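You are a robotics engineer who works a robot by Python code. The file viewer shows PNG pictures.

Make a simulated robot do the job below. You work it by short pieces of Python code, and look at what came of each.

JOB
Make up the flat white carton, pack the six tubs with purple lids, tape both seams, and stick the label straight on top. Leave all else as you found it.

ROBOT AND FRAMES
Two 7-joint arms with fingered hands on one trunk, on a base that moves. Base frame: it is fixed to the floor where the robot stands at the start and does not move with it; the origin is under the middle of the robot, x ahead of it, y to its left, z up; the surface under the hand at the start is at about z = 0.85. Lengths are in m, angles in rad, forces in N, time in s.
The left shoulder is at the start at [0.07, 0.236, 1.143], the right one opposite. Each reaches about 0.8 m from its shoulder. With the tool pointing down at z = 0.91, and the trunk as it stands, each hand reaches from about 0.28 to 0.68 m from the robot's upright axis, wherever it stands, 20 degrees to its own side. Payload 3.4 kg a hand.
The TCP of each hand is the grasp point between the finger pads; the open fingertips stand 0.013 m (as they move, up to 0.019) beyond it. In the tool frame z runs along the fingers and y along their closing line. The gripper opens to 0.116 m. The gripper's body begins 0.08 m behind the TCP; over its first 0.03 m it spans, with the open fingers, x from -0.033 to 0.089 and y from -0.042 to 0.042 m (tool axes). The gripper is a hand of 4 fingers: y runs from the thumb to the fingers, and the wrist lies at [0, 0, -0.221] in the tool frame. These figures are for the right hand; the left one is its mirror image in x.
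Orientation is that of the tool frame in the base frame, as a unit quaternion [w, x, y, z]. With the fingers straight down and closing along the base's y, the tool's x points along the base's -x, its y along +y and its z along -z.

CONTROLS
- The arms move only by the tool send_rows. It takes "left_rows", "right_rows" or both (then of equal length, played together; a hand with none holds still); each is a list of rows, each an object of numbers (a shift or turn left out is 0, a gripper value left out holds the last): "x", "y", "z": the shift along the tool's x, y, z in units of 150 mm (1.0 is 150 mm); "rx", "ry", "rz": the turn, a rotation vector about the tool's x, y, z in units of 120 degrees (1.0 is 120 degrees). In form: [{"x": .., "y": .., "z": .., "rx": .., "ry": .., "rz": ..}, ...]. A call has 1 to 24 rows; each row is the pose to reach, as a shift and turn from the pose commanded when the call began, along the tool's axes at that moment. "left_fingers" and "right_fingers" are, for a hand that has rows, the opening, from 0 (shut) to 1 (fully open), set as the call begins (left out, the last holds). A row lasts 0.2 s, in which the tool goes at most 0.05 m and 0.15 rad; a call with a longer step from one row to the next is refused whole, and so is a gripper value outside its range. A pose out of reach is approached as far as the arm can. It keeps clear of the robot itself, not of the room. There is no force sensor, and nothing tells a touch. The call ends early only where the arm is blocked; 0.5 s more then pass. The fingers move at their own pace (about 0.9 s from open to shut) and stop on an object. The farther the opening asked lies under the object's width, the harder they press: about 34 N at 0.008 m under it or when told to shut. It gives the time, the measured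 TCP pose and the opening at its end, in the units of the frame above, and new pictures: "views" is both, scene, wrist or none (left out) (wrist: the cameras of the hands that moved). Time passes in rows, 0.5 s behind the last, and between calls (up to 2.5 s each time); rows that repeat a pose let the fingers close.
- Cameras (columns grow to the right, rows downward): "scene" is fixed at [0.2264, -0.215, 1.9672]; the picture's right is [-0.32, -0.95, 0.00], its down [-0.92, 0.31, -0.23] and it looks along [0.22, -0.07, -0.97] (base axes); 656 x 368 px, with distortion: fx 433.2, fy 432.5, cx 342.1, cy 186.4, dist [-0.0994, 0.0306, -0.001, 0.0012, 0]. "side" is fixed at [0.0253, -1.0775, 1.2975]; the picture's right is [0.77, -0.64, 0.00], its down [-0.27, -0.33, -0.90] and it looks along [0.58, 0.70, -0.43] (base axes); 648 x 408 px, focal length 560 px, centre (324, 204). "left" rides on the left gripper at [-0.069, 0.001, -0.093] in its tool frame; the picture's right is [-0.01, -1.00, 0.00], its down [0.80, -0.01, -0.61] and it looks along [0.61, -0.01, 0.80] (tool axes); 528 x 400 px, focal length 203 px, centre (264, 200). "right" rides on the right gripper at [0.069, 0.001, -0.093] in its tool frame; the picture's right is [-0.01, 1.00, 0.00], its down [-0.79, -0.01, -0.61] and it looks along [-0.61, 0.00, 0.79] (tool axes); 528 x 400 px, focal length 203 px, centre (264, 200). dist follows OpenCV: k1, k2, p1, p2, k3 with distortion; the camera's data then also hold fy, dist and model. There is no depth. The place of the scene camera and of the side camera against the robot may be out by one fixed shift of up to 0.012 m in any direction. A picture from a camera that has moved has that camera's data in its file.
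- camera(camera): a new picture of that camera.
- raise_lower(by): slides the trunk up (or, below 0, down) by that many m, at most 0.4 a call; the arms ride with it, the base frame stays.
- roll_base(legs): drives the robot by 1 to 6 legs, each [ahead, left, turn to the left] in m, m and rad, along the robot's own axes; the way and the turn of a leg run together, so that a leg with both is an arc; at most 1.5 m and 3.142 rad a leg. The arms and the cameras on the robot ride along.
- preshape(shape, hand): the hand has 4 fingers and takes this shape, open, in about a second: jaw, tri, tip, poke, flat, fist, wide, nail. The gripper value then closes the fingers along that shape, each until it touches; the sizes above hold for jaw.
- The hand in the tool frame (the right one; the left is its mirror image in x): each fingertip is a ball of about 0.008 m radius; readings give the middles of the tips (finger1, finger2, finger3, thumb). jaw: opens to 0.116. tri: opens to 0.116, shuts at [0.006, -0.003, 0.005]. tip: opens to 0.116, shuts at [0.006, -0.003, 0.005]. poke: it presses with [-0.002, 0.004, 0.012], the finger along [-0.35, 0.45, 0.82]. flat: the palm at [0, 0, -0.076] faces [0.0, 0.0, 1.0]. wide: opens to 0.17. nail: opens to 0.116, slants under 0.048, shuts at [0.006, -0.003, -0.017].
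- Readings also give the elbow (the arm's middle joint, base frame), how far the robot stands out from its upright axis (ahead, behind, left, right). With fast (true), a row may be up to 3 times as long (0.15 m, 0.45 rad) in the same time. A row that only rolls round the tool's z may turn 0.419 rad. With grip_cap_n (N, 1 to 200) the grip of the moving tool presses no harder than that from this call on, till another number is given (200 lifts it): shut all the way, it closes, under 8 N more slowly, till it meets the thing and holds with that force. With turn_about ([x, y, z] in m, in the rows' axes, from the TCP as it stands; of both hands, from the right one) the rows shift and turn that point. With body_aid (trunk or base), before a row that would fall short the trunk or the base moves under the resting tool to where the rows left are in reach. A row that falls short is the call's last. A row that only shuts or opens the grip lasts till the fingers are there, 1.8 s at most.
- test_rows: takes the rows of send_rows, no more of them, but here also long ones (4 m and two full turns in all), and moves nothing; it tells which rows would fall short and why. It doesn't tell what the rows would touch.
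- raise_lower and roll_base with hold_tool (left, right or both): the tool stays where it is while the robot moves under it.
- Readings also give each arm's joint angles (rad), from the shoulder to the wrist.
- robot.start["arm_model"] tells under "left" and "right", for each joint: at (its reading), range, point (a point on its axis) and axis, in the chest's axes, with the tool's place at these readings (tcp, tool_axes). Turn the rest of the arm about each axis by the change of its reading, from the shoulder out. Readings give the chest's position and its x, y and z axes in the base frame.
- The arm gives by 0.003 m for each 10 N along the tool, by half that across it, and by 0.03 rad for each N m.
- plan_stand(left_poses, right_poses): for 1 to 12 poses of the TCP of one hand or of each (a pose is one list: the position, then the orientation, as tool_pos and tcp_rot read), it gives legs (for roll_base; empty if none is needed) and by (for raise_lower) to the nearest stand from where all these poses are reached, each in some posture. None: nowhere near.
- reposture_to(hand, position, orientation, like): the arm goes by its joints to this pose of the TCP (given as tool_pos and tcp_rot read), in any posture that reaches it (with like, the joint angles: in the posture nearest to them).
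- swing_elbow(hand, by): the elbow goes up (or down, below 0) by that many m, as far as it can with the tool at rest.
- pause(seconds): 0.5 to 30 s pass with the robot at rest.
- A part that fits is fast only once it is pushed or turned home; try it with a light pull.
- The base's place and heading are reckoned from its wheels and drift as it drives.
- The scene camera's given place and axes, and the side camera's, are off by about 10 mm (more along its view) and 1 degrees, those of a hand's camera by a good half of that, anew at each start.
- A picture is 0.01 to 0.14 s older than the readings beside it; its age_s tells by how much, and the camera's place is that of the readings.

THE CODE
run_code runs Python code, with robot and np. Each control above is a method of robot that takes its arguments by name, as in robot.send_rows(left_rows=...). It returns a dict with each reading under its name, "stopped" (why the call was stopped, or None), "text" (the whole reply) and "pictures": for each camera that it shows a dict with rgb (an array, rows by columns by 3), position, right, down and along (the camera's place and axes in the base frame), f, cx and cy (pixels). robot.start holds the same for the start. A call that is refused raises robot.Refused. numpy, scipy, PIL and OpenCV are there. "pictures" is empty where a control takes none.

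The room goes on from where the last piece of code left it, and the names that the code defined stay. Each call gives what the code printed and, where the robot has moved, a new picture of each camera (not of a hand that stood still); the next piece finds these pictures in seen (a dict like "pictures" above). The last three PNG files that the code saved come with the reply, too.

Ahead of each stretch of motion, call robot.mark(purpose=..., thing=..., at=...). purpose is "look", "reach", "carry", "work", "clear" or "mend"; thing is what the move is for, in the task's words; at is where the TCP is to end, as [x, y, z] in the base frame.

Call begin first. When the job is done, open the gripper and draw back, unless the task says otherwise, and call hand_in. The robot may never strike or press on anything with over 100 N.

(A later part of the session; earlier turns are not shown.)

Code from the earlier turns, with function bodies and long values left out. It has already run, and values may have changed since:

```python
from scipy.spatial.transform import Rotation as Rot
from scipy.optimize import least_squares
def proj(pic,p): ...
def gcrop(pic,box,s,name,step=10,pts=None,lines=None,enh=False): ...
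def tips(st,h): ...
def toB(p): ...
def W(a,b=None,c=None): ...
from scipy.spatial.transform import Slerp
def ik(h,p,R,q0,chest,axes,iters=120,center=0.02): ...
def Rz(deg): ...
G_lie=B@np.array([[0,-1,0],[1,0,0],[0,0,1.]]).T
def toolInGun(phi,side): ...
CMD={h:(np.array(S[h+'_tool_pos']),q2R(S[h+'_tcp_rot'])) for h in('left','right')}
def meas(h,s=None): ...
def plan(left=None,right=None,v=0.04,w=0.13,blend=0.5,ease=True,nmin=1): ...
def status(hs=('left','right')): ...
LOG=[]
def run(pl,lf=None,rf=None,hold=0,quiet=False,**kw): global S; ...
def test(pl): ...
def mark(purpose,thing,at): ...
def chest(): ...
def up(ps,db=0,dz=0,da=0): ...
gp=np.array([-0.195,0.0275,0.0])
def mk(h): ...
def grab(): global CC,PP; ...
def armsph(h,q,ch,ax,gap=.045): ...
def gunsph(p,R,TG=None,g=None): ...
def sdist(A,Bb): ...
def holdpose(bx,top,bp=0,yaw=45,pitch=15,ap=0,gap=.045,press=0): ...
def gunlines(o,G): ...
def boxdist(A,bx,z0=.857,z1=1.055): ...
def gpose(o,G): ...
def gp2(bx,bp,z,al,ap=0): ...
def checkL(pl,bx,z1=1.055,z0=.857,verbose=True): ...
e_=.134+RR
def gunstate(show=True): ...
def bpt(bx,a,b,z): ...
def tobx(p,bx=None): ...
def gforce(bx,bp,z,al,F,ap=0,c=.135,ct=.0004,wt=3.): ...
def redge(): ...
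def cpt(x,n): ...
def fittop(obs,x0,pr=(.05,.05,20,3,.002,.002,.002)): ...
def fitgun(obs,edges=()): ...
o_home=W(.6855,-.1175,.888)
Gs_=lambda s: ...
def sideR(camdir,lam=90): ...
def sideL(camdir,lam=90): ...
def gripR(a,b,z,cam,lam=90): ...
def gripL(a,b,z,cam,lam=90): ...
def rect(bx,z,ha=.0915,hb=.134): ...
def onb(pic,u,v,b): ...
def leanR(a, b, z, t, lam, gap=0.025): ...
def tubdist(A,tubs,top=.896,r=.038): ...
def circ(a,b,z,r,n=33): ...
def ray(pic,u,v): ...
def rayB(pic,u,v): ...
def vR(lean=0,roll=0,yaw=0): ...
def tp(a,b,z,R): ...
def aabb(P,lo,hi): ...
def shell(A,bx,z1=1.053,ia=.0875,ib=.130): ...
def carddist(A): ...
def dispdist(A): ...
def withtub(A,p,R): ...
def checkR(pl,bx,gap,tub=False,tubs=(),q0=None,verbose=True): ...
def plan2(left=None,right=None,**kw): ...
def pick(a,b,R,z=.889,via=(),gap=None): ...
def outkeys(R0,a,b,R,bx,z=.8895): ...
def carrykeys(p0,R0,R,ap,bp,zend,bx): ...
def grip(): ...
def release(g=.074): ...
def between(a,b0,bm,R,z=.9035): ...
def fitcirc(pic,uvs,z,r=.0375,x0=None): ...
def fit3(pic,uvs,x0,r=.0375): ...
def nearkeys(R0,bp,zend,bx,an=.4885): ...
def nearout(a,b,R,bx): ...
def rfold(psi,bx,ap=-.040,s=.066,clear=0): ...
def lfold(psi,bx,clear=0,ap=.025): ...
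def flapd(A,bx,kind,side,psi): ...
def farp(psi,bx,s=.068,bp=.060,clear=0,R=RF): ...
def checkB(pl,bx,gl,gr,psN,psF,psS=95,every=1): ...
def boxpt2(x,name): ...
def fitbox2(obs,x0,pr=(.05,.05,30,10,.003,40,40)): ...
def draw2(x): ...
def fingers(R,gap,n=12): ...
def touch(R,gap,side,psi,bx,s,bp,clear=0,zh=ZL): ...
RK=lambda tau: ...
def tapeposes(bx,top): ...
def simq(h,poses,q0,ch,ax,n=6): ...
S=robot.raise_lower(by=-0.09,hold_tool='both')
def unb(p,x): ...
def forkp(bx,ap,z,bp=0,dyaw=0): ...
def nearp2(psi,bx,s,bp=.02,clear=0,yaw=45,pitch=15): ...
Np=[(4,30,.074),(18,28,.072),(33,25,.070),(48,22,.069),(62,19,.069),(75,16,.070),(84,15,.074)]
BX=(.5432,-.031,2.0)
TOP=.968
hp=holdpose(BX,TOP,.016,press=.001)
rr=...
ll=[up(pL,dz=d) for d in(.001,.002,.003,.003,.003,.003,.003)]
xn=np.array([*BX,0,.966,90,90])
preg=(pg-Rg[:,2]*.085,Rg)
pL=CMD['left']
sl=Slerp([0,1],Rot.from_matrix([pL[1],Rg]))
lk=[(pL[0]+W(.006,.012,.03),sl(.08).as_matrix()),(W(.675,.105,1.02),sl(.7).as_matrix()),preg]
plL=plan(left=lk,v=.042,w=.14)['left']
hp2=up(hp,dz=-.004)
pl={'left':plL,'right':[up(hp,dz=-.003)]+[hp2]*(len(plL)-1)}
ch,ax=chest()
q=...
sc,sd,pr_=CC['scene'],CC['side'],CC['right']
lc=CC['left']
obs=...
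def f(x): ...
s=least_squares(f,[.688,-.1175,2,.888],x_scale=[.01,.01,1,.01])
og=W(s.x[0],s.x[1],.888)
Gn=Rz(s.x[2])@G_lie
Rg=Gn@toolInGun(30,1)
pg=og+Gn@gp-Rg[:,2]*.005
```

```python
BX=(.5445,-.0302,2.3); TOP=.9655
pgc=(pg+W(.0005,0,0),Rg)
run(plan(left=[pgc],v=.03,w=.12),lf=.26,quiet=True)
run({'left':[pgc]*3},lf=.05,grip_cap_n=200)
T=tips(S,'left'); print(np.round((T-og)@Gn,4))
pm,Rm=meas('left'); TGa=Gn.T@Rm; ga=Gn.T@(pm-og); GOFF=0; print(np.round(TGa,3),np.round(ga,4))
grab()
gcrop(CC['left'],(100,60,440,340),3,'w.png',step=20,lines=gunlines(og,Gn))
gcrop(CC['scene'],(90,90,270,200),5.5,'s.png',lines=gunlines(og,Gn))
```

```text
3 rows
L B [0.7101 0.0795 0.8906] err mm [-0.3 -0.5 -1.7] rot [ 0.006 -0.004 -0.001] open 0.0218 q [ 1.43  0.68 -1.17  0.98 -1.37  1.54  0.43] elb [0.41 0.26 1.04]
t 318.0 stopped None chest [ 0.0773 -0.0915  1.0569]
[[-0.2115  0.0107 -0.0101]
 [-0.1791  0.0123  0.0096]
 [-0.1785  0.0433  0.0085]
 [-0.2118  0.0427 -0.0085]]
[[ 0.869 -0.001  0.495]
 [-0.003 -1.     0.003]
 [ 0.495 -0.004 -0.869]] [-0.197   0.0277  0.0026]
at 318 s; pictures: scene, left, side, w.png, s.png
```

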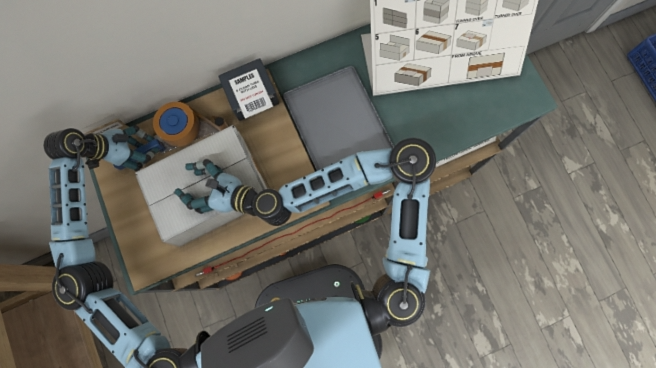

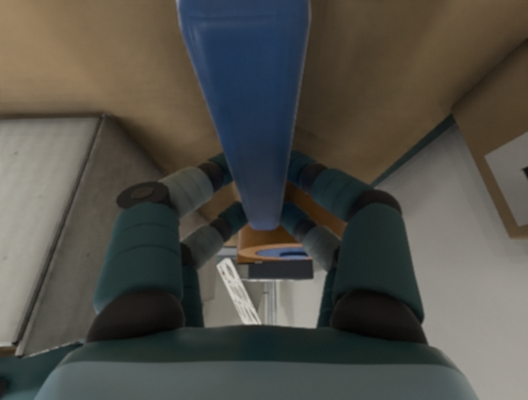

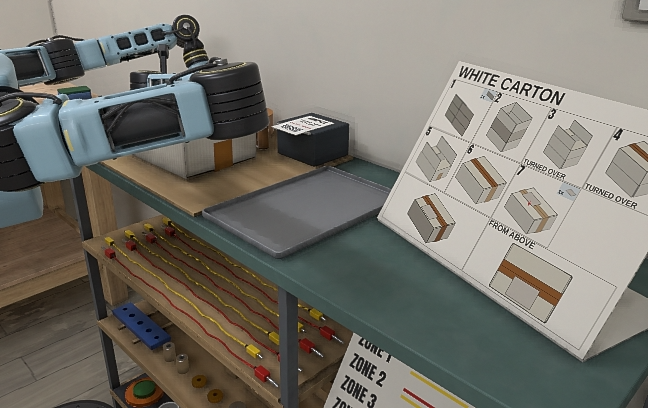

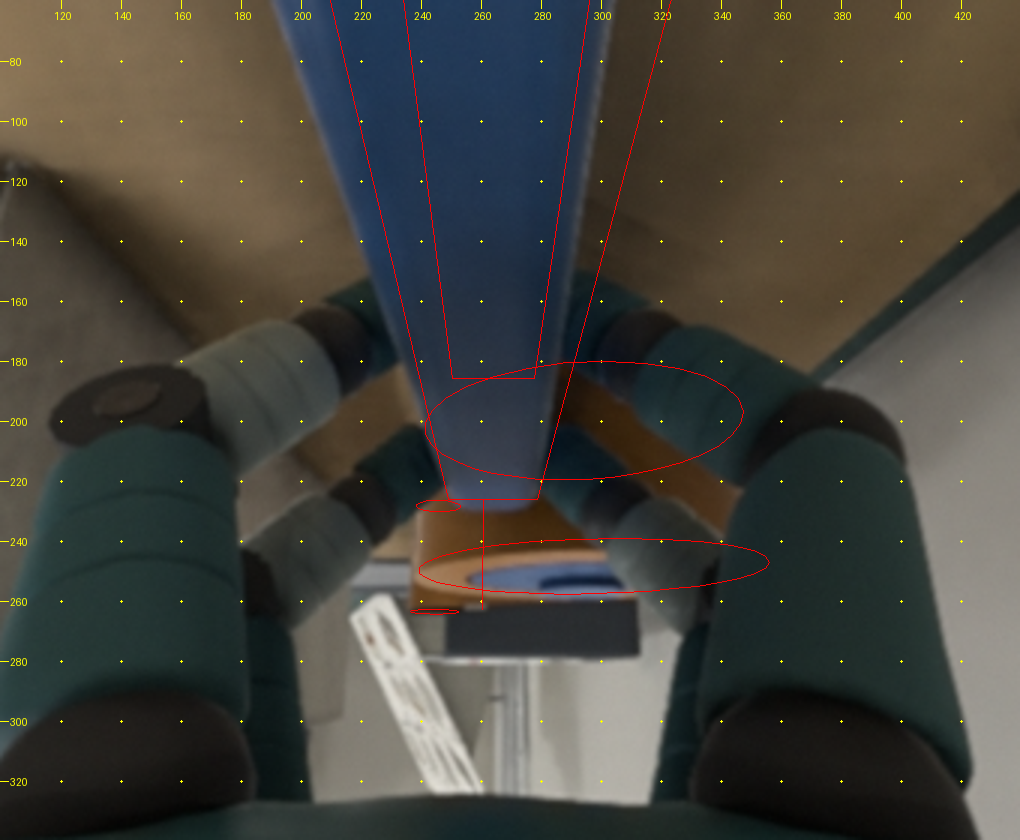

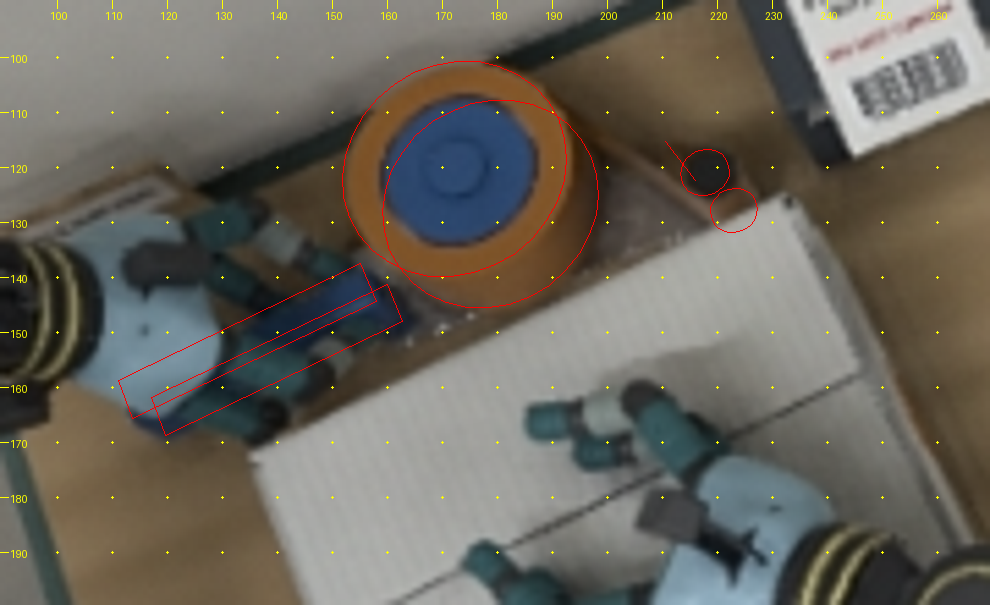

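```python
CMD['left']=(CMD['left'][0]+W(-.0005,-.0006,-.0029),CMD['left'][1])
prek=gforce(BX,-e_-.014,TOP-.050,103,(0,0))
Gt=prek[1]@TGa.T; sl=Slerp([0,1],Rot.from_matrix([Gn,Gt])); Gs_=lambda t:sl(t).as_matrix()
keys=[gpose(og+W(-.002,0,.06),Gn),gpose(W(.695,-.135,1.0),Gs_(.16)),gpose(W(.645,-.18,1.025),Gs_(.5)),gpose(W(.585,-.205,.98),Gs_(.86)),prek]
pl=plan(left=keys,v=.04,w=.135)
checkL(pl,BX,z1=.967)
print([dispdist(gunsph(p,R,TGa,ga))[0] for p,R in pl['left']])
r=test({'left':pl['left']+[gforce(BX,-e_,TOP-.050,102,(-6,0))]})
```

```text
0 e0.000 [ 1.47  0.65 -1.17  0.93 -1.36  1.58  0.43] gun-box (0.04, 0) arm-box (0.02, 22) gun-R (0.122, 5, 29) L-R (0.135, 22, 17) amax 0.804 zmin 0.850
1 e0.000 [ 1.56  0.62 -1.18  0.88 -1.36  1.65  0.44] gun-box (0.038, 2) arm-box (0.023, 34) gun-R (0.112, 5, 29) L-R (0.126, 22, 17) amax 0.804 zmin 0.888
2 e0.000 [ 1.68  0.48 -1.22  0.68 -1.42  1.72  0.33] gun-box (0.039, 1) arm-box (0.053, 33) gun-R (0.115, 5, 17) L-R (0.127, 22, 17) amax 0.811 zmin 0.919
3 e0.002 [ 1.84  0.2  -1.3   0.2  -1.47  1.77  0.06] gun-box (0.042, 0) arm-box (0.086, 32) gun-R (0.118, 5, 17) L-R (0.112, 5, 28) amax 0.820 zmin 0.948
4 e0.016 [ 1.91  0.13 -1.35  0.17 -1.5   1.78 -0.01] gun-box (0.042, 0) arm-box (0.104, 17) gun-R (0.12, 5, 19) L-R (0.111, 5, 28) amax 0.822 zmin 0.968
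5 e0.020 [ 1.96  0.07 -1.39  0.17 -1.52  1.78 -0.05] gun-box (0.035, 0) arm-box (0.115, 17) gun-R (0.117, 5, 20) L-R (0.111, 5, 28) amax 0.817 zmin 0.974
6 e0.023 [ 2.    0.01 -1.43  0.17 -1.54  1.78 -0.1 ] gun-box (0.028, 0) arm-box (0.126, 17) gun-R (0.112, 5, 22) L-R (0.108, 5, 15) amax 0.808 zmin 0.978
7 e0.026 [ 2.04 -0.06 -1.47  0.17 -1.56  1.77 -0.15] gun-box (0.025, 0) arm-box (0.139, 17) gun-R (0.11, 5, 22) L-R (0.103, 5, 15) amax 0.800 zmin 0.983
8 e0.031 [ 2.08 -0.12 -1.5   0.17 -1.58  1.76 -0.21] gun-box (0.027, 0) arm-box (0.151, 17) gun-R (0.11, 4, 22) L-R (0.101, 5, 15) amax 0.793 zmin 0.988
9 e0.034 [ 2.12 -0.18 -1.53  0.17 -1.6   1.75 -0.27] gun-box (0.03, 0) arm-box (0.163, 17) gun-R (0.11, 4, 22) L-R (0.099, 5, 15) amax 0.785 zmin 0.993
10 e0.031 [ 2.15 -0.24 -1.56  0.17 -1.62  1.74 -0.32] gun-box (0.028, 0) arm-box (0.172, 17) gun-R (0.107, 4, 22) L-R (0.098, 5, 15) amax 0.774 zmin 0.992
11 e0.025 [ 2.17 -0.31 -1.6   0.17 -1.64  1.72 -0.37] gun-box (0.024, 0) arm-box (0.176, 17) gun-R (0.104, 4, 22) L-R (0.097, 5, 15) amax 0.760 zmin 0.986
12 e0.015 [ 2.19 -0.38 -1.63  0.17 -1.65  1.71 -0.41] gun-box (0.019, 0) arm-box (0.178, 17) gun-R (0.101, 4, 22) L-R (0.095, 5, 11) amax 0.741 zmin 0.978
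13 e0.005 [ 2.2  -0.4  -1.59  0.27 -1.74  1.7  -0.41] gun-box (0.018, 0) arm-box (0.18, 17) gun-R (0.099, 1, 34) L-R (0.093, 5, 11) amax 0.720 zmin 0.971
14 e0.001 [ 2.21 -0.4  -1.59  0.41 -1.77  1.7  -0.39] gun-box (0.02, 0) arm-box (0.182, 17) gun-R (0.099, 1, 34) L-R (0.096, 5, 11) amax 0.704 zmin 0.967
15 e0.000 [ 2.24 -0.38 -1.61  0.58 -1.78  1.7  -0.35] gun-box (0.023, 0) arm-box (0.183, 17) gun-R (0.1, 2, 43) L-R (0.103, 7, 11) amax 0.687 zmin 0.963
16 e0.000 [ 2.26 -0.36 -1.63  0.78 -1.8   1.69 -0.29] gun-box (0.024, 0) arm-box (0.18, 17) gun-R (0.098, 2, 43) L-R (0.099, 7, 11) amax 0.669 zmin 0.956
17 e0.000 [ 2.27 -0.3  -1.66  1.04 -1.83  1.69 -0.19] gun-box (0.019, 0) arm-box (0.161, 17) gun-R (0.092, 3, 11) L-R (0.086, 8, 11) amax 0.646 zmin 0.934
18 e0.000 [ 2.28 -0.29 -1.68  1.23 -1.85  1.69 -0.1 ] gun-box (0.014, 0) arm-box (0.14, 17) gun-R (0.076, 3, 11) L-R (0.043, 13, 9) amax 0.624 zmin 0.912
19 e0.000 [ 2.28 -0.29 -1.7   1.3  -1.86  1.69 -0.07] gun-box (0.013, 0) arm-box (0.132, 17) gun-R (0.071, 3, 11) L-R (0.023, 13, 9) amax 0.614 zmin 0.902
[0.032, 0.031, 0.029, 0.036, 0.043, 0.045, 0.047, 0.052, 0.056, 0.059, 0.059, 0.055, 0.052, 0.052, 0.054, 0.056, 0.058, 0.063, 0.066, 0.067]
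21 rows: left hand would fall short: row 5, 6, 7, 8, 9, 10, 11, 12, 13, 14, 15, 16, 17 (row 5: the arm is stretched; short by 0.037 m and 0.122 rad; another posture of the arm reaches the last pose; with body_aid the robot looks for a place from which the rows are in reach)
left fingertips at the last pose, as now bent (base frame): [[0.581, -0.176, 1.121], [0.561, -0.168, 1.09], [0.565, -0.196, 1.078], [0.584, -0.205, 1.11]]
at 318 s; pictures: scene, side
```

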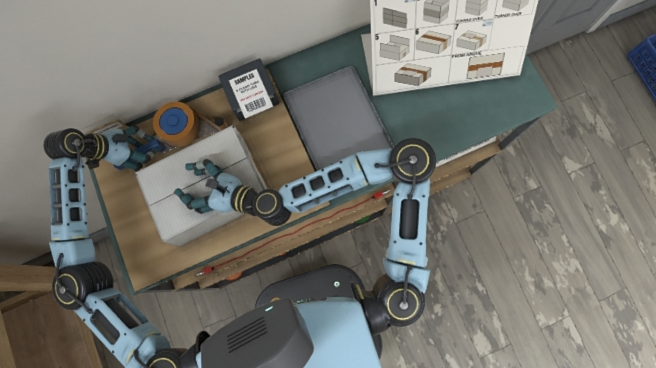

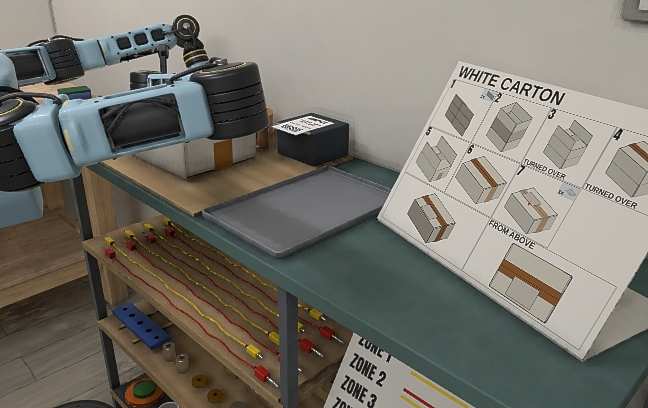

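```python
keys=[gpose(og+W(-.004,0,.06),Gn),gpose(W(.66,-.125,1.005),Gs_(.14)),gpose(W(.60,-.165,1.012),Gs_(.5)),gpose(W(.565,-.205,.975),Gs_(.86)),prek]
pl=plan(left=keys,v=.04,w=.135)
press1=gforce(BX,-e_,TOP-.050,102,(-6,0))
checkL({'left':pl['left']+[press1]},BX,z1=.967)
print([dispdist(gunsph(p,R,TGa,ga))[0] for p,R in pl['left']])
r=test({'left':pl['left']+[press1]})
print(np.round(tobx(press1[0]),4),np.round(tobx(gp2(BX,-e_+.030,TOP-.039,110)[0]),4))
```

```text
0 e0.000 [ 1.47  0.66 -1.17  0.94 -1.36  1.58  0.43] gun-box (0.039, 0) arm-box (0.02, 22) gun-R (0.122, 5, 29) L-R (0.135, 22, 17) amax 0.803 zmin 0.850
1 e0.000 [ 1.55  0.64 -1.17  0.92 -1.36  1.64  0.45] gun-box (0.035, 2) arm-box (0.019, 34) gun-R (0.108, 5, 29) L-R (0.124, 22, 17) amax 0.801 zmin 0.888
2 e0.000 [ 1.65  0.57 -1.2   0.85 -1.39  1.71  0.41] gun-box (0.025, 1) arm-box (0.043, 32) gun-R (0.1, 5, 17) L-R (0.12, 22, 17) amax 0.797 zmin 0.921
3 e0.000 [ 1.76  0.48 -1.23  0.75 -1.44  1.78  0.32] gun-box (0.017, 0) arm-box (0.07, 30) gun-R (0.09, 5, 17) L-R (0.124, 20, 17) amax 0.793 zmin 0.953
4 e0.000 [ 1.85  0.4  -1.27  0.68 -1.48  1.81  0.25] gun-box (0.012, 0) arm-box (0.092, 29) gun-R (0.083, 5, 19) L-R (0.124, 19, 17) amax 0.786 zmin 0.973
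5 e0.000 [ 1.91  0.33 -1.31  0.66 -1.51  1.83  0.19] gun-box (0.009, 0) arm-box (0.107, 17) gun-R (0.076, 5, 21) L-R (0.121, 18, 17) amax 0.776 zmin 0.975
6 e0.000 [ 1.96  0.25 -1.34  0.64 -1.54  1.84  0.14] gun-box (0.009, 0) arm-box (0.12, 17) gun-R (0.07, 5, 22) L-R (0.12, 18, 17) amax 0.767 zmin 0.976
7 e0.000 [ 2.01  0.17 -1.38  0.61 -1.57  1.84  0.07] gun-box (0.011, 0) arm-box (0.133, 17) gun-R (0.066, 5, 22) L-R (0.124, 18, 17) amax 0.758 zmin 0.978
8 e0.000 [ 2.06  0.08 -1.42  0.55 -1.6   1.84 -0.02] gun-box (0.013, 0) arm-box (0.147, 17) gun-R (0.065, 5, 22) L-R (0.132, 17, 18) amax 0.750 zmin 0.980
9 e0.000 [ 2.11 -0.01 -1.45  0.49 -1.63  1.83 -0.1 ] gun-box (0.015, 0) arm-box (0.16, 17) gun-R (0.066, 5, 22) L-R (0.124, 5, 15) amax 0.742 zmin 0.982
10 e0.000 [ 2.14 -0.07 -1.48  0.51 -1.65  1.82 -0.14] gun-box (0.014, 0) arm-box (0.169, 17) gun-R (0.067, 5, 22) L-R (0.12, 5, 15) amax 0.733 zmin 0.981
11 e0.000 [ 2.16 -0.09 -1.5   0.58 -1.67  1.81 -0.15] gun-box (0.009, 0) arm-box (0.172, 17) gun-R (0.068, 5, 22) L-R (0.12, 5, 15) amax 0.722 zmin 0.976
12 e0.000 [ 2.18 -0.12 -1.53  0.68 -1.69  1.8  -0.15] gun-box (0.005, 0) arm-box (0.172, 17) gun-R (0.071, 5, 22) L-R (0.117, 22, 15) amax 0.708 zmin 0.969
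13 e0.000 [ 2.21 -0.16 -1.55  0.74 -1.71  1.78 -0.16] gun-box (0.006, 0) arm-box (0.173, 17) gun-R (0.077, 5, 22) L-R (0.115, 22, 15) amax 0.692 zmin 0.963
14 e0.000 [ 2.23 -0.21 -1.57  0.78 -1.73  1.76 -0.18] gun-box (0.011, 0) arm-box (0.174, 17) gun-R (0.085, 0, 34) L-R (0.118, 22, 15) amax 0.679 zmin 0.960
15 e0.000 [ 2.25 -0.27 -1.6   0.81 -1.75  1.74 -0.21] gun-box (0.017, 0) arm-box (0.176, 17) gun-R (0.089, 2, 14) L-R (0.117, 7, 11) amax 0.667 zmin 0.958
16 e0.000 [ 2.27 -0.31 -1.62  0.87 -1.77  1.72 -0.22] gun-box (0.022, 0) arm-box (0.177, 17) gun-R (0.092, 2, 14) L-R (0.106, 8, 11) amax 0.654 zmin 0.953
17 e0.000 [ 2.28 -0.3  -1.65  1.05 -1.8   1.71 -0.16] gun-box (0.02, 0) arm-box (0.162, 17) gun-R (0.085, 3, 11) L-R (0.088, 14, 9) amax 0.639 zmin 0.935
18 e0.000 [ 2.29 -0.29 -1.69  1.24 -1.84  1.69 -0.1 ] gun-box (0.014, 0) arm-box (0.141, 17) gun-R (0.074, 3, 11) L-R (0.043, 13, 9) amax 0.622 zmin 0.912
19 e0.000 [ 2.29 -0.3  -1.71  1.3  -1.85  1.68 -0.07] gun-box (0.013, 0) arm-box (0.132, 17) gun-R (0.071, 3, 11) L-R (0.023, 13, 9) amax 0.614 zmin 0.902
20 e0.000 [ 2.32 -0.28 -1.73  1.34 -1.83  1.73 -0.16] gun-box (-0.02, 4) arm-box (0.126, 17) gun-R (0.055, 3, 11) L-R (0.021, 13, 9) amax 0.613 zmin 0.915
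[0.032, 0.032, 0.034, 0.048, 0.056, 0.06, 0.059, 0.061, 0.065, 0.068, 0.07, 0.07, 0.07, 0.071, 0.073, 0.073, 0.073, 0.073, 0.069, 0.067]
21 rows: every row is in reach
left fingertips at the last pose, as now bent (base frame): [[0.581, -0.176, 1.121], [0.561, -0.168, 1.09], [0.565, -0.196, 1.078], [0.584, -0.205, 1.11]]
[-0.0026 -0.2111  1.1011] [-0.0026 -0.2089  1.1022]
at 318 s; pictures: scene, side
```

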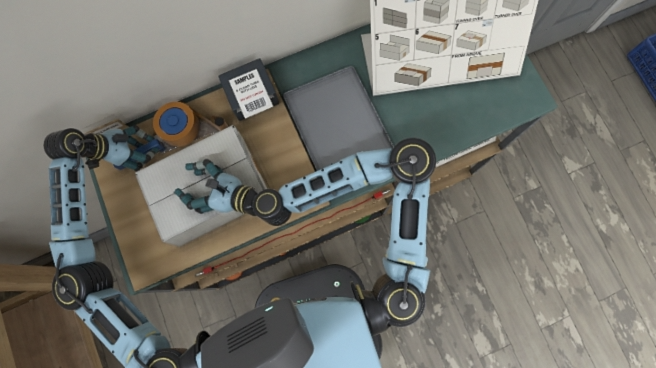

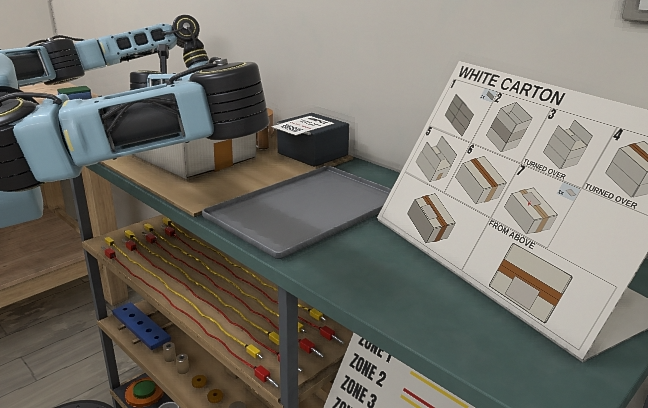

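```python
keys=[gpose(og+W(-.002,0,.065),Gn),gpose(W(.662,-.125,1.02),Gs_(.14)),gpose(W(.598,-.168,1.026),Gs_(.5)),gpose(W(.565,-.208,.985),Gs_(.86)),prek]
pl=plan(left=keys,v=.04,w=.135)
r=test(pl)
if 'every row' in r['text']:
    mark('carry','tape gun',prek[0])
    run({'left':pl['left'][:-2]}); status(['right'])
    grab(); o1,G1=gunstate()
    gcrop(CC['side'],(60,0,330,200),3.8,'d.png',step=20,lines=gunlines(o1,G1))
    gcrop(CC['scene'],(120,80,400,270),3.6,'s.png',step=20,lines=gunlines(o1,G1))
```

```text
20 rows: left hand would fall short: row 16, 17 (row 16: the arm would meet the robot's body; short by 0.009 m and 0.035 rad; another posture of the arm reaches the last pose; with body_aid the robot looks for a place from which the rows are in reach)
left fingertips at the last pose, as now bent (base frame): [[0.584, -0.193, 1.118], [0.563, -0.189, 1.086], [0.568, -0.219, 1.078], [0.587, -0.223, 1.111]]
at 318 s; pictures: scene, side
```

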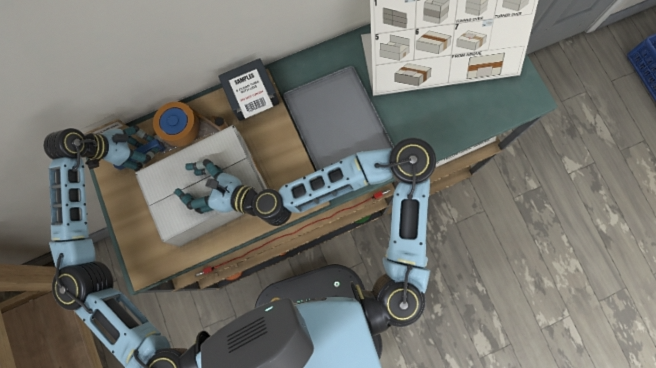

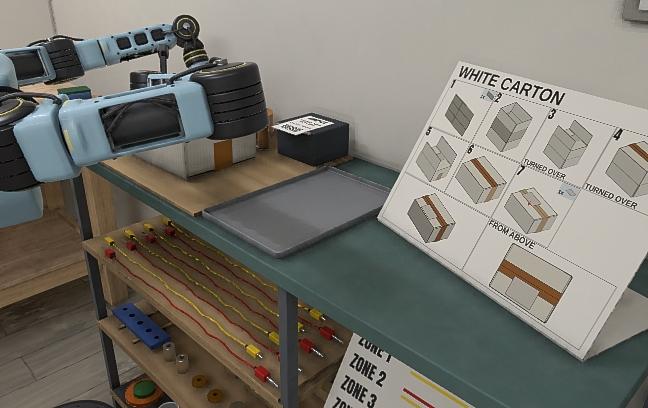

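```python
keys=[gpose(og+W(-.002,0,.065),Gn),gpose(W(.662,-.125,1.02),Gs_(.14)),gpose(W(.598,-.166,1.024),Gs_(.48)),gpose(W(.562,-.202,.978),Gs_(.80)),prek]
pl=plan(left=keys,v=.04,w=.135)
checkL({'left':pl['left'][9:]},BX,z1=.967)
r=test(pl)
dz_=TOP-1.054
upk=[gp2(BX,-e_+.029,1.035+dz_,107),gp2(BX,-e_+.026,1.058+dz_,104),gp2(BX,-e_+.020,1.068+dz_,102),gp2(BX,-.122,1.069+dz_,100),gp2(BX,-.116,1.063+dz_,98),gp2(BX,-.106,1.061+dz_,96)]
r2=test({'left':pl['left'][1::2]+[prek,press1]+upk})
```

```text
0 e0.000 [ 2.12 -0.08 -1.37  0.34 -1.71  1.86 -0.16] gun-box (0.028, 0) arm-box (0.17, 17) gun-R (0.068, 4, 22) L-R (0.117, 5, 15) amax 0.741 zmin 0.995
1 e0.000 [ 2.14 -0.11 -1.4   0.4  -1.73  1.85 -0.18] gun-box (0.025, 0) arm-box (0.178, 17) gun-R (0.069, 5, 22) L-R (0.116, 5, 15) amax 0.730 zmin 0.992
2 e0.000 [ 2.15 -0.12 -1.43  0.54 -1.74  1.84 -0.16] gun-box (0.018, 0) arm-box (0.179, 17) gun-R (0.069, 5, 22) L-R (0.117, 5, 15) amax 0.719 zmin 0.984
3 e0.000 [ 2.17 -0.14 -1.45  0.65 -1.75  1.83 -0.15] gun-box (0.012, 0) arm-box (0.178, 17) gun-R (0.073, 5, 22) L-R (0.117, 5, 15) amax 0.704 zmin 0.975
4 e0.000 [ 2.19 -0.18 -1.48  0.71 -1.77  1.81 -0.16] gun-box (0.011, 0) arm-box (0.177, 17) gun-R (0.079, 5, 22) L-R (0.116, 5, 15) amax 0.689 zmin 0.968
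5 e0.000 [ 2.21 -0.23 -1.51  0.75 -1.78  1.79 -0.19] gun-box (0.015, 0) arm-box (0.177, 17) gun-R (0.085, 2, 14) L-R (0.114, 5, 15) amax 0.676 zmin 0.963
6 e0.000 [ 2.23 -0.27 -1.54  0.83 -1.8   1.77 -0.19] gun-box (0.018, 0) arm-box (0.175, 17) gun-R (0.087, 2, 13) L-R (0.115, 5, 15) amax 0.663 zmin 0.956
7 e0.000 [ 2.24 -0.26 -1.58  0.98 -1.82  1.76 -0.16] gun-box (0.018, 0) arm-box (0.165, 17) gun-R (0.089, 3, 11) L-R (0.101, 8, 11) amax 0.649 zmin 0.942
8 e0.000 [ 2.24 -0.26 -1.62  1.14 -1.85  1.74 -0.12] gun-box (0.014, 0) arm-box (0.15, 17) gun-R (0.079, 3, 11) L-R (0.077, 14, 9) amax 0.634 zmin 0.924
9 e0.000 [ 2.25 -0.28 -1.66  1.26 -1.88  1.72 -0.09] gun-box (0.013, 0) arm-box (0.137, 17) gun-R (0.072, 3, 11) L-R (0.039, 13, 9) amax 0.620 zmin 0.909
10 e0.000 [ 2.26 -0.29 -1.68  1.3  -1.89  1.71 -0.08] gun-box (0.013, 0) arm-box (0.132, 17) gun-R (0.071, 3, 11) L-R (0.023, 13, 9) amax 0.614 zmin 0.902
20 rows: every row is in reach
left fingertips at the last pose, as now bent (base frame): [[0.584, -0.193, 1.118], [0.563, -0.189, 1.086], [0.568, -0.219, 1.078], [0.587, -0.223, 1.111]]
18 rows: every row is in reach
left fingertips at the last pose, as now bent (base frame): [[0.573, -0.115, 1.182], [0.553, -0.115, 1.15], [0.558, -0.146, 1.146], [0.576, -0.146, 1.179]]
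at 318 s; pictures: scene, side
```

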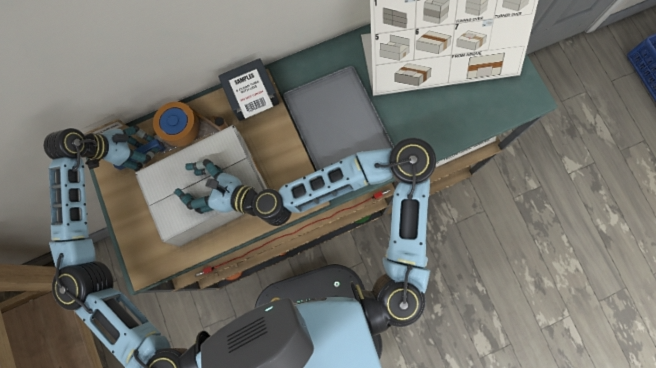

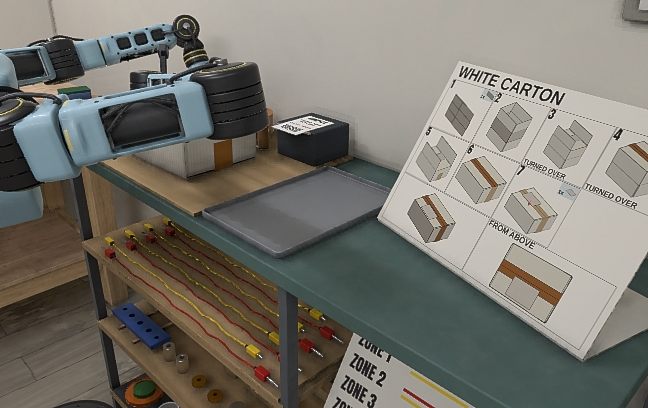

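```python
mark('carry','tape gun',prek[0])
run({'left':pl['left'][:-2]}); status(['right'])
grab(); o1,G1=gunstate()
gcrop(CC['side'],(60,0,330,200),3.8,'d.png',step=20,lines=gunlines(o1,G1))
gcrop(CC['scene'],(120,80,400,270),3.6,'s.png',step=20,lines=gunlines(o1,G1))
gcrop(CC['left'],(120,130,400,340),3.6,'w.png',step=20,lines=gunlines(o1,G1)+[rect(BX,TOP),[bpt(BX,0,-.134,.86),bpt(BX,0,-.134,TOP),bpt(BX,0,.134,TOP)]])
```

```text
18 rows
L B [ 0.5777 -0.239   1.1293] err mm [-0.1  1.1 -0.5] rot [ 0.002  0.003 -0.001] open 0.0225 q [ 2.23 -0.26 -1.59  1.14 -1.87  1.77 -0.13] elb [0.36 0.02 1.21]
t 323.1 stopped None chest [ 0.0772 -0.0935  1.0545]
R B [ 0.5445 -0.0152  0.9921] err mm [ 1.8 -0.2  1.5] rot [0.009 0.003 0.008] open 0.0444 q [ 1.78  0.53 -1.77  2.18 -2.85  0.69 -0.03] elb [ 0.35 -0.47  1.1 ]
t 323.1 stopped None chest [ 0.0772 -0.0935  1.0545]
roller (rigid model) in box frame [ 0.0021 -0.1609  0.9378]
at 323 s; pictures: scene, left, side, d.png, s.png, w.png
```

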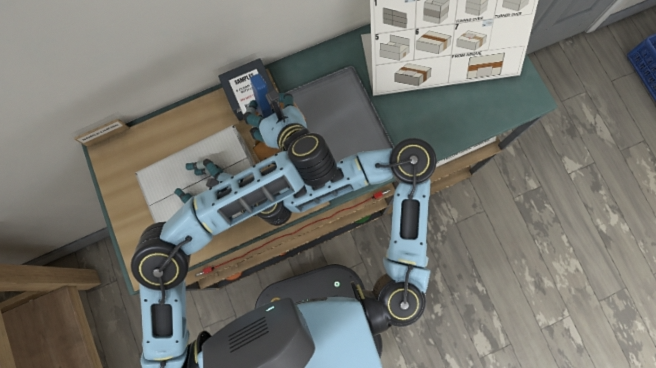

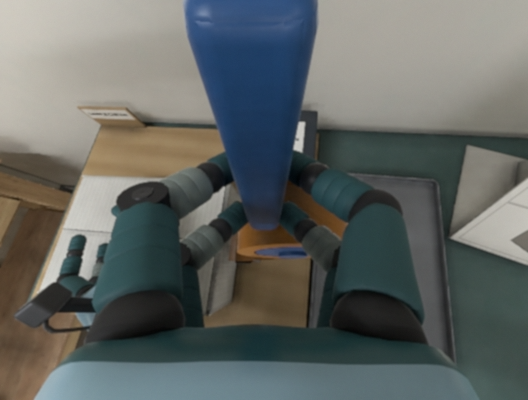

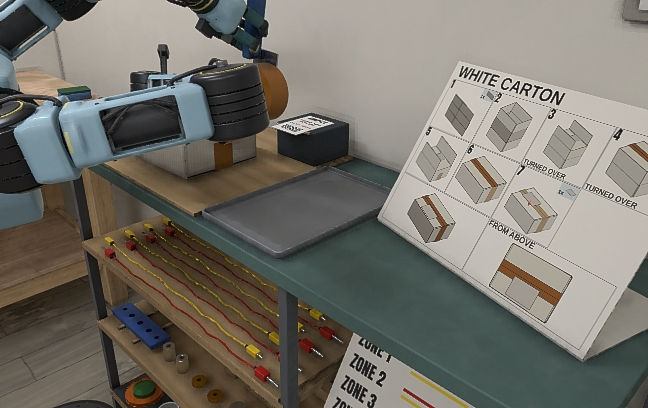

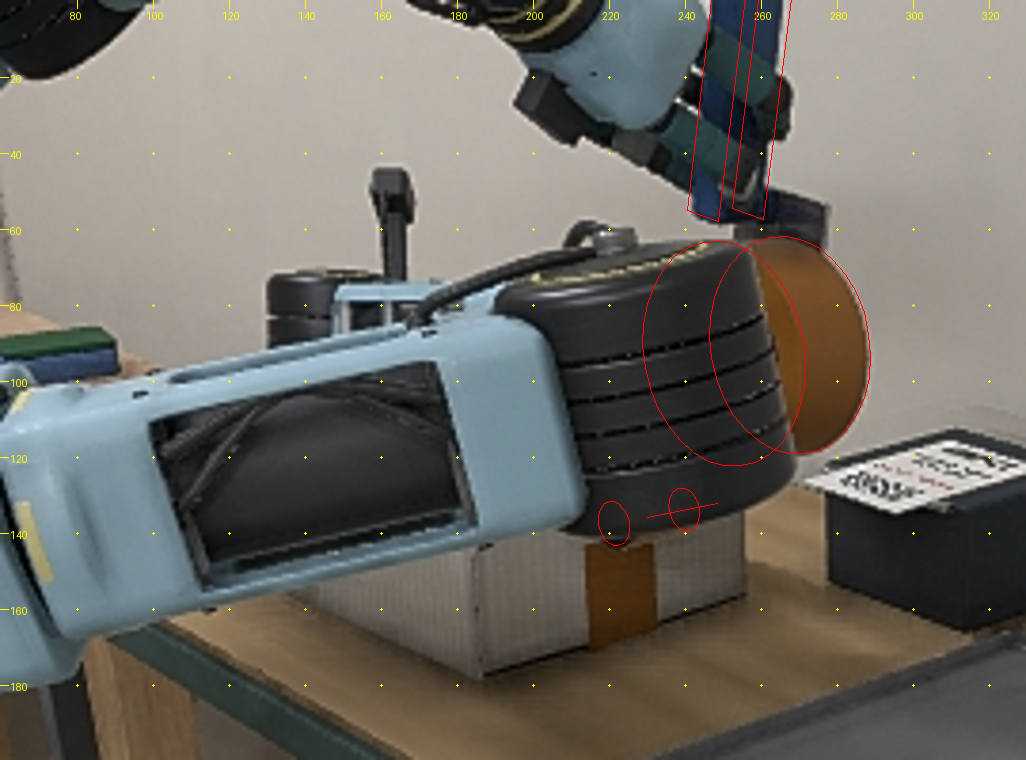

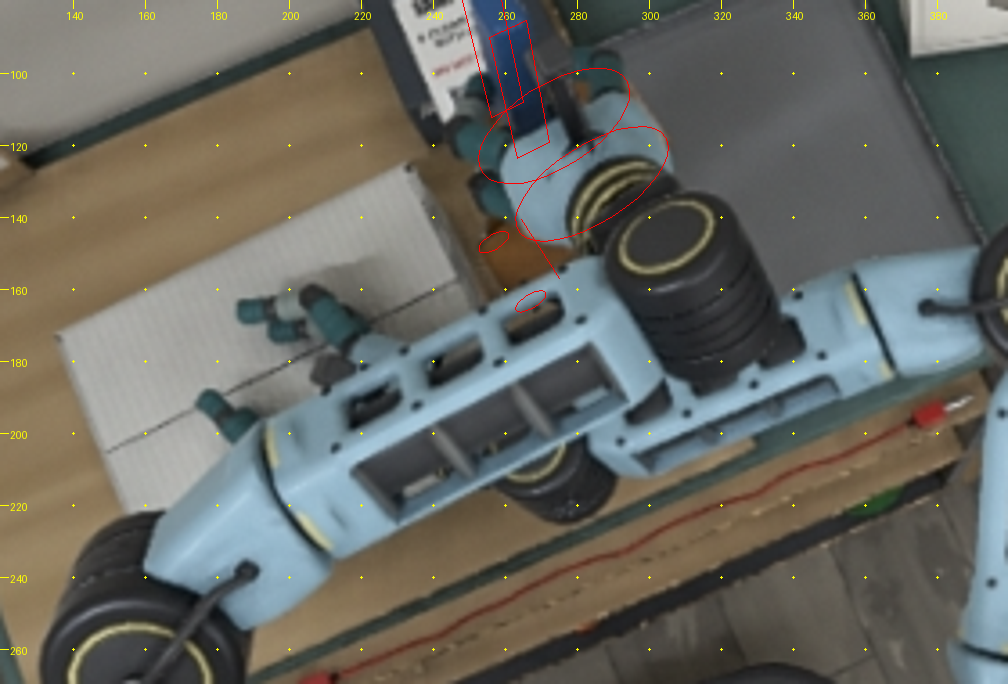

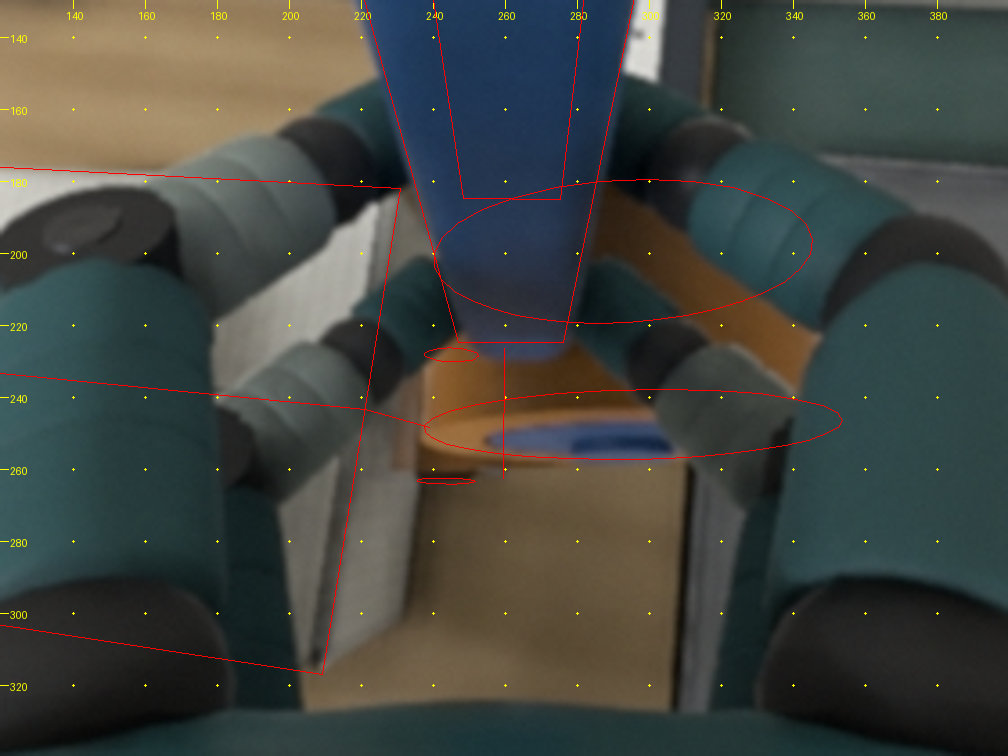

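```python
AP=-.002
prek=gforce(BX,-e_-.006,TOP-.049,103,(0,0),ap=AP); press1=gforce(BX,-e_,TOP-.049,102,(-6,0),ap=AP)
pl=plan(left=[prek,press1],v=.011,w=.045,blend=.3)
r=test(pl)
if 'every row' in r['text']:
    mark('work','top seam tape',press1[0])
    run(pl,hold=2); status(['right'])
    grab(); o1,G1=gunstate()
    leg=[[bpt(BX,a,-.134,z) for a,z in((-.024,TOP-.004),(-.024,TOP-.05),(.024,TOP-.05),(.024,TOP-.004))]]
    gcrop(CC['side'],(150,90,300,190),6.5,'d.png',step=10,lines=leg)
    gcrop(CC['left'],(160,170,340,330),5.5,'w.png',step=10,lines=[rect(BX,TOP)]+leg)
```

```text
9 rows: every row is in reach
left fingertips at the last pose, as now bent (base frame): [[0.579, -0.177, 1.122], [0.559, -0.168, 1.091], [0.562, -0.197, 1.08], [0.582, -0.205, 1.111]]
11 rows
L B [ 0.5463 -0.2449  1.1018] err mm [-2.  -3.6 -0.3] rot [-0.02  -0.001 -0.003] open 0.0233 q [ 2.26 -0.26 -1.65  1.35 -1.91  1.79 -0.16] elb [0.36 0.02 1.22]
t 325.4 stopped None chest [ 0.0764 -0.0938  1.0542]
R B [ 0.5444 -0.0157  0.992 ] err mm [ 1.7 -0.7  1.4] rot [0.007 0.002 0.009] open 0.0446 q [ 1.78  0.53 -1.77  2.18 -2.86  0.69 -0.03] elb [ 0.35 -0.47  1.1 ]
t 325.4 stopped None chest [ 0.0764 -0.0938  1.0542]
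roller (rigid model) in box frame [-0.0039 -0.1221  0.9256]
at 325 s; pictures: scene, left, side, d.png, w.png
```

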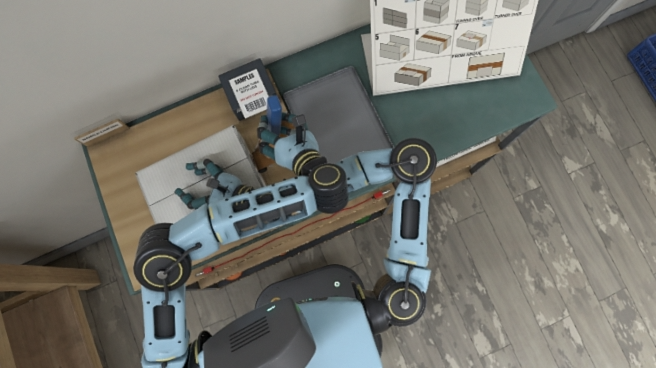

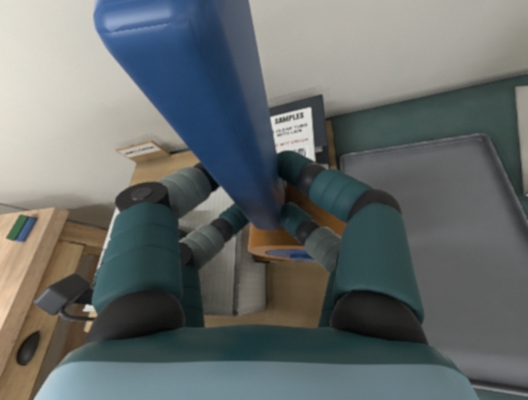

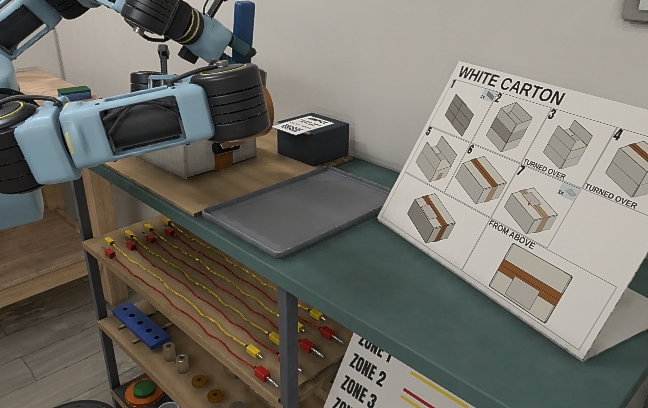

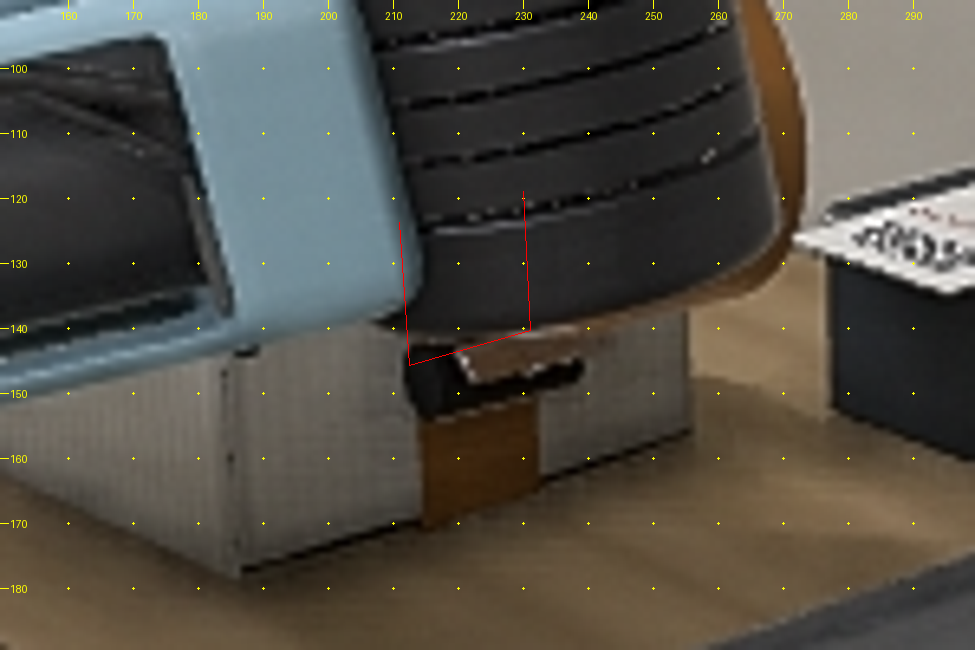

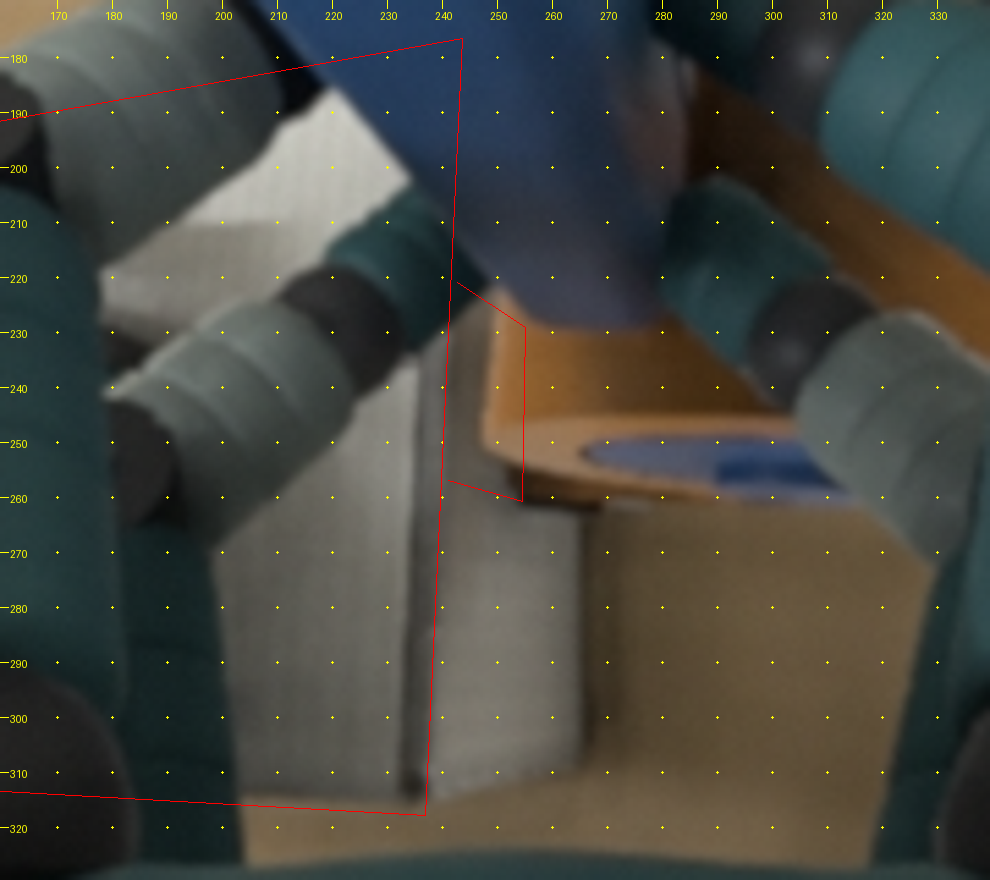

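```python
gcrop(CC['side'],(205,132,250,165),22,'d.png',step=5,enh=True)
import os,glob
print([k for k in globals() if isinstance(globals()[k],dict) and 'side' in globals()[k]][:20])
print(len(LOG),[ (i,l['time_s']) for i,l in enumerate(LOG) if l.get('pictures')][:10])
```

```text
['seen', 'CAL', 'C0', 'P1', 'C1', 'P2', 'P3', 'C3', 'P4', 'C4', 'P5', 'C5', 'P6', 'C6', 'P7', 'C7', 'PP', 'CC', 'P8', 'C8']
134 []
at 325 s; pictures: d.png
```

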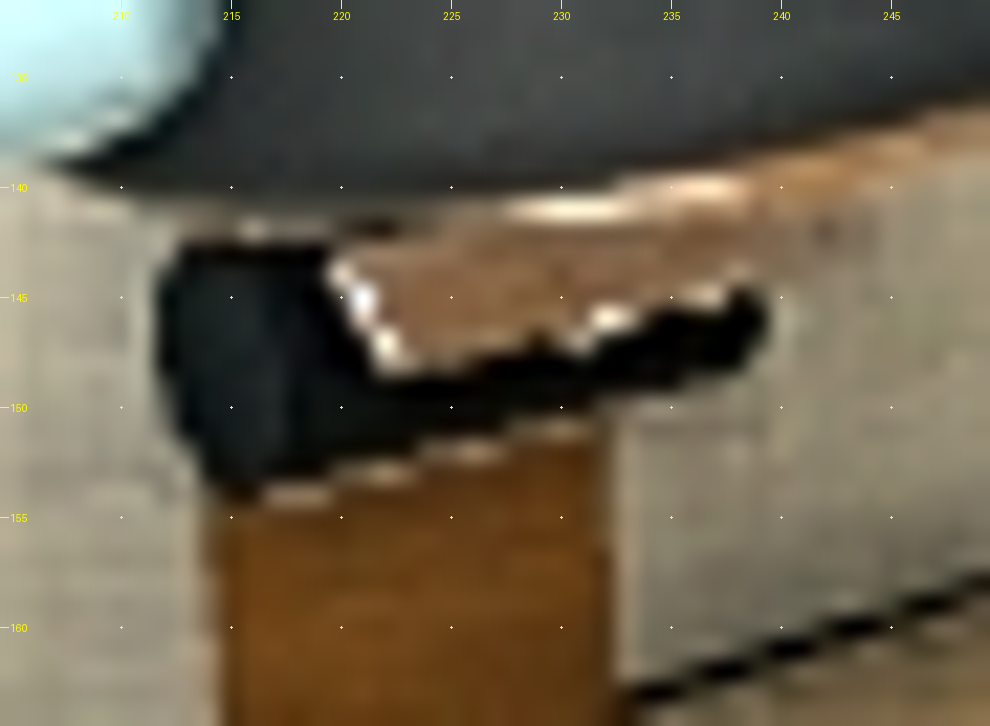

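```python
dz_=TOP-1.054+.002; AP=-.001
upk=[gp2(BX,b,z+dz_,al,AP) for b,z,al in((-e_+.029,1.035,107),(-e_+.026,1.058,104),(-e_+.020,1.068,102),(-.122,1.069,100),(-.116,1.063,98),(-.106,1.061,96))]
pl=plan(left=upk,v=.009,w=.04,blend=.3)
checkL({'left':pl['left'][-2:]},BX,z1=.967)
r=test(pl)
if 'every row' in r['text']:
    mark('work','top seam tape',upk[-1][0])
    run(pl); status(['right'])
    grab(); o1,G1=gunstate()
    gcrop(CC['side'],(150,60,300,190),6.5,'d.png',step=10,lines=leg)
    gcrop(CC['left'],(160,170,340,330),5.5,'w.png',step=10,lines=[rect(BX,TOP)]+leg)
    gcrop(CC['right'],(150,60,528,400),3,'h.png',step=20)
```

```text
0 e0.000 [ 2.32  0.04 -1.54  1.57 -1.88  1.76 -0.08] gun-box (-0.004, 0) arm-box (0.176, 17) gun-R (0.026, 2, 43) L-R (0.079, 14, 11) amax 0.611 zmin 0.963
1 e0.000 [ 2.33  0.05 -1.54  1.59 -1.87  1.75 -0.06] gun-box (-0.005, 0) arm-box (0.175, 23) gun-R (0.024, 2, 43) L-R (0.079, 14, 11) amax 0.611 zmin 0.962
14 rows: every row is in reach
left fingertips at the last pose, as now bent (base frame): [[0.572, -0.113, 1.185], [0.552, -0.116, 1.152], [0.556, -0.147, 1.149], [0.573, -0.144, 1.183]]
14 rows
L B [ 0.5444 -0.1842  1.1698] err mm [-2.6  0.1  2.2] rot [ 0.022 -0.002 -0.   ] open 0.024 q [ 2.37  0.04 -1.57  1.58 -1.83  1.74 -0.07] elb [0.36 0.1  1.25]
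t 328.8 stopped None chest [ 0.0768 -0.0919  1.055 ]
R B [ 0.5438 -0.0162  0.9933] err mm [ 1.  -1.2  2.7] rot [0.003 0.001 0.009] open 0.0447 q [ 1.77  0.53 -1.77  2.18 -2.86  0.69 -0.03] elb [ 0.35 -0.47  1.1 ]
t 328.8 stopped None chest [ 0.0768 -0.0919  1.055 ]
roller (rigid model) in box frame [-0.0031 -0.1017  0.9778]
at 329 s; pictures: scene, left, side, d.png, w.png, h.png
```

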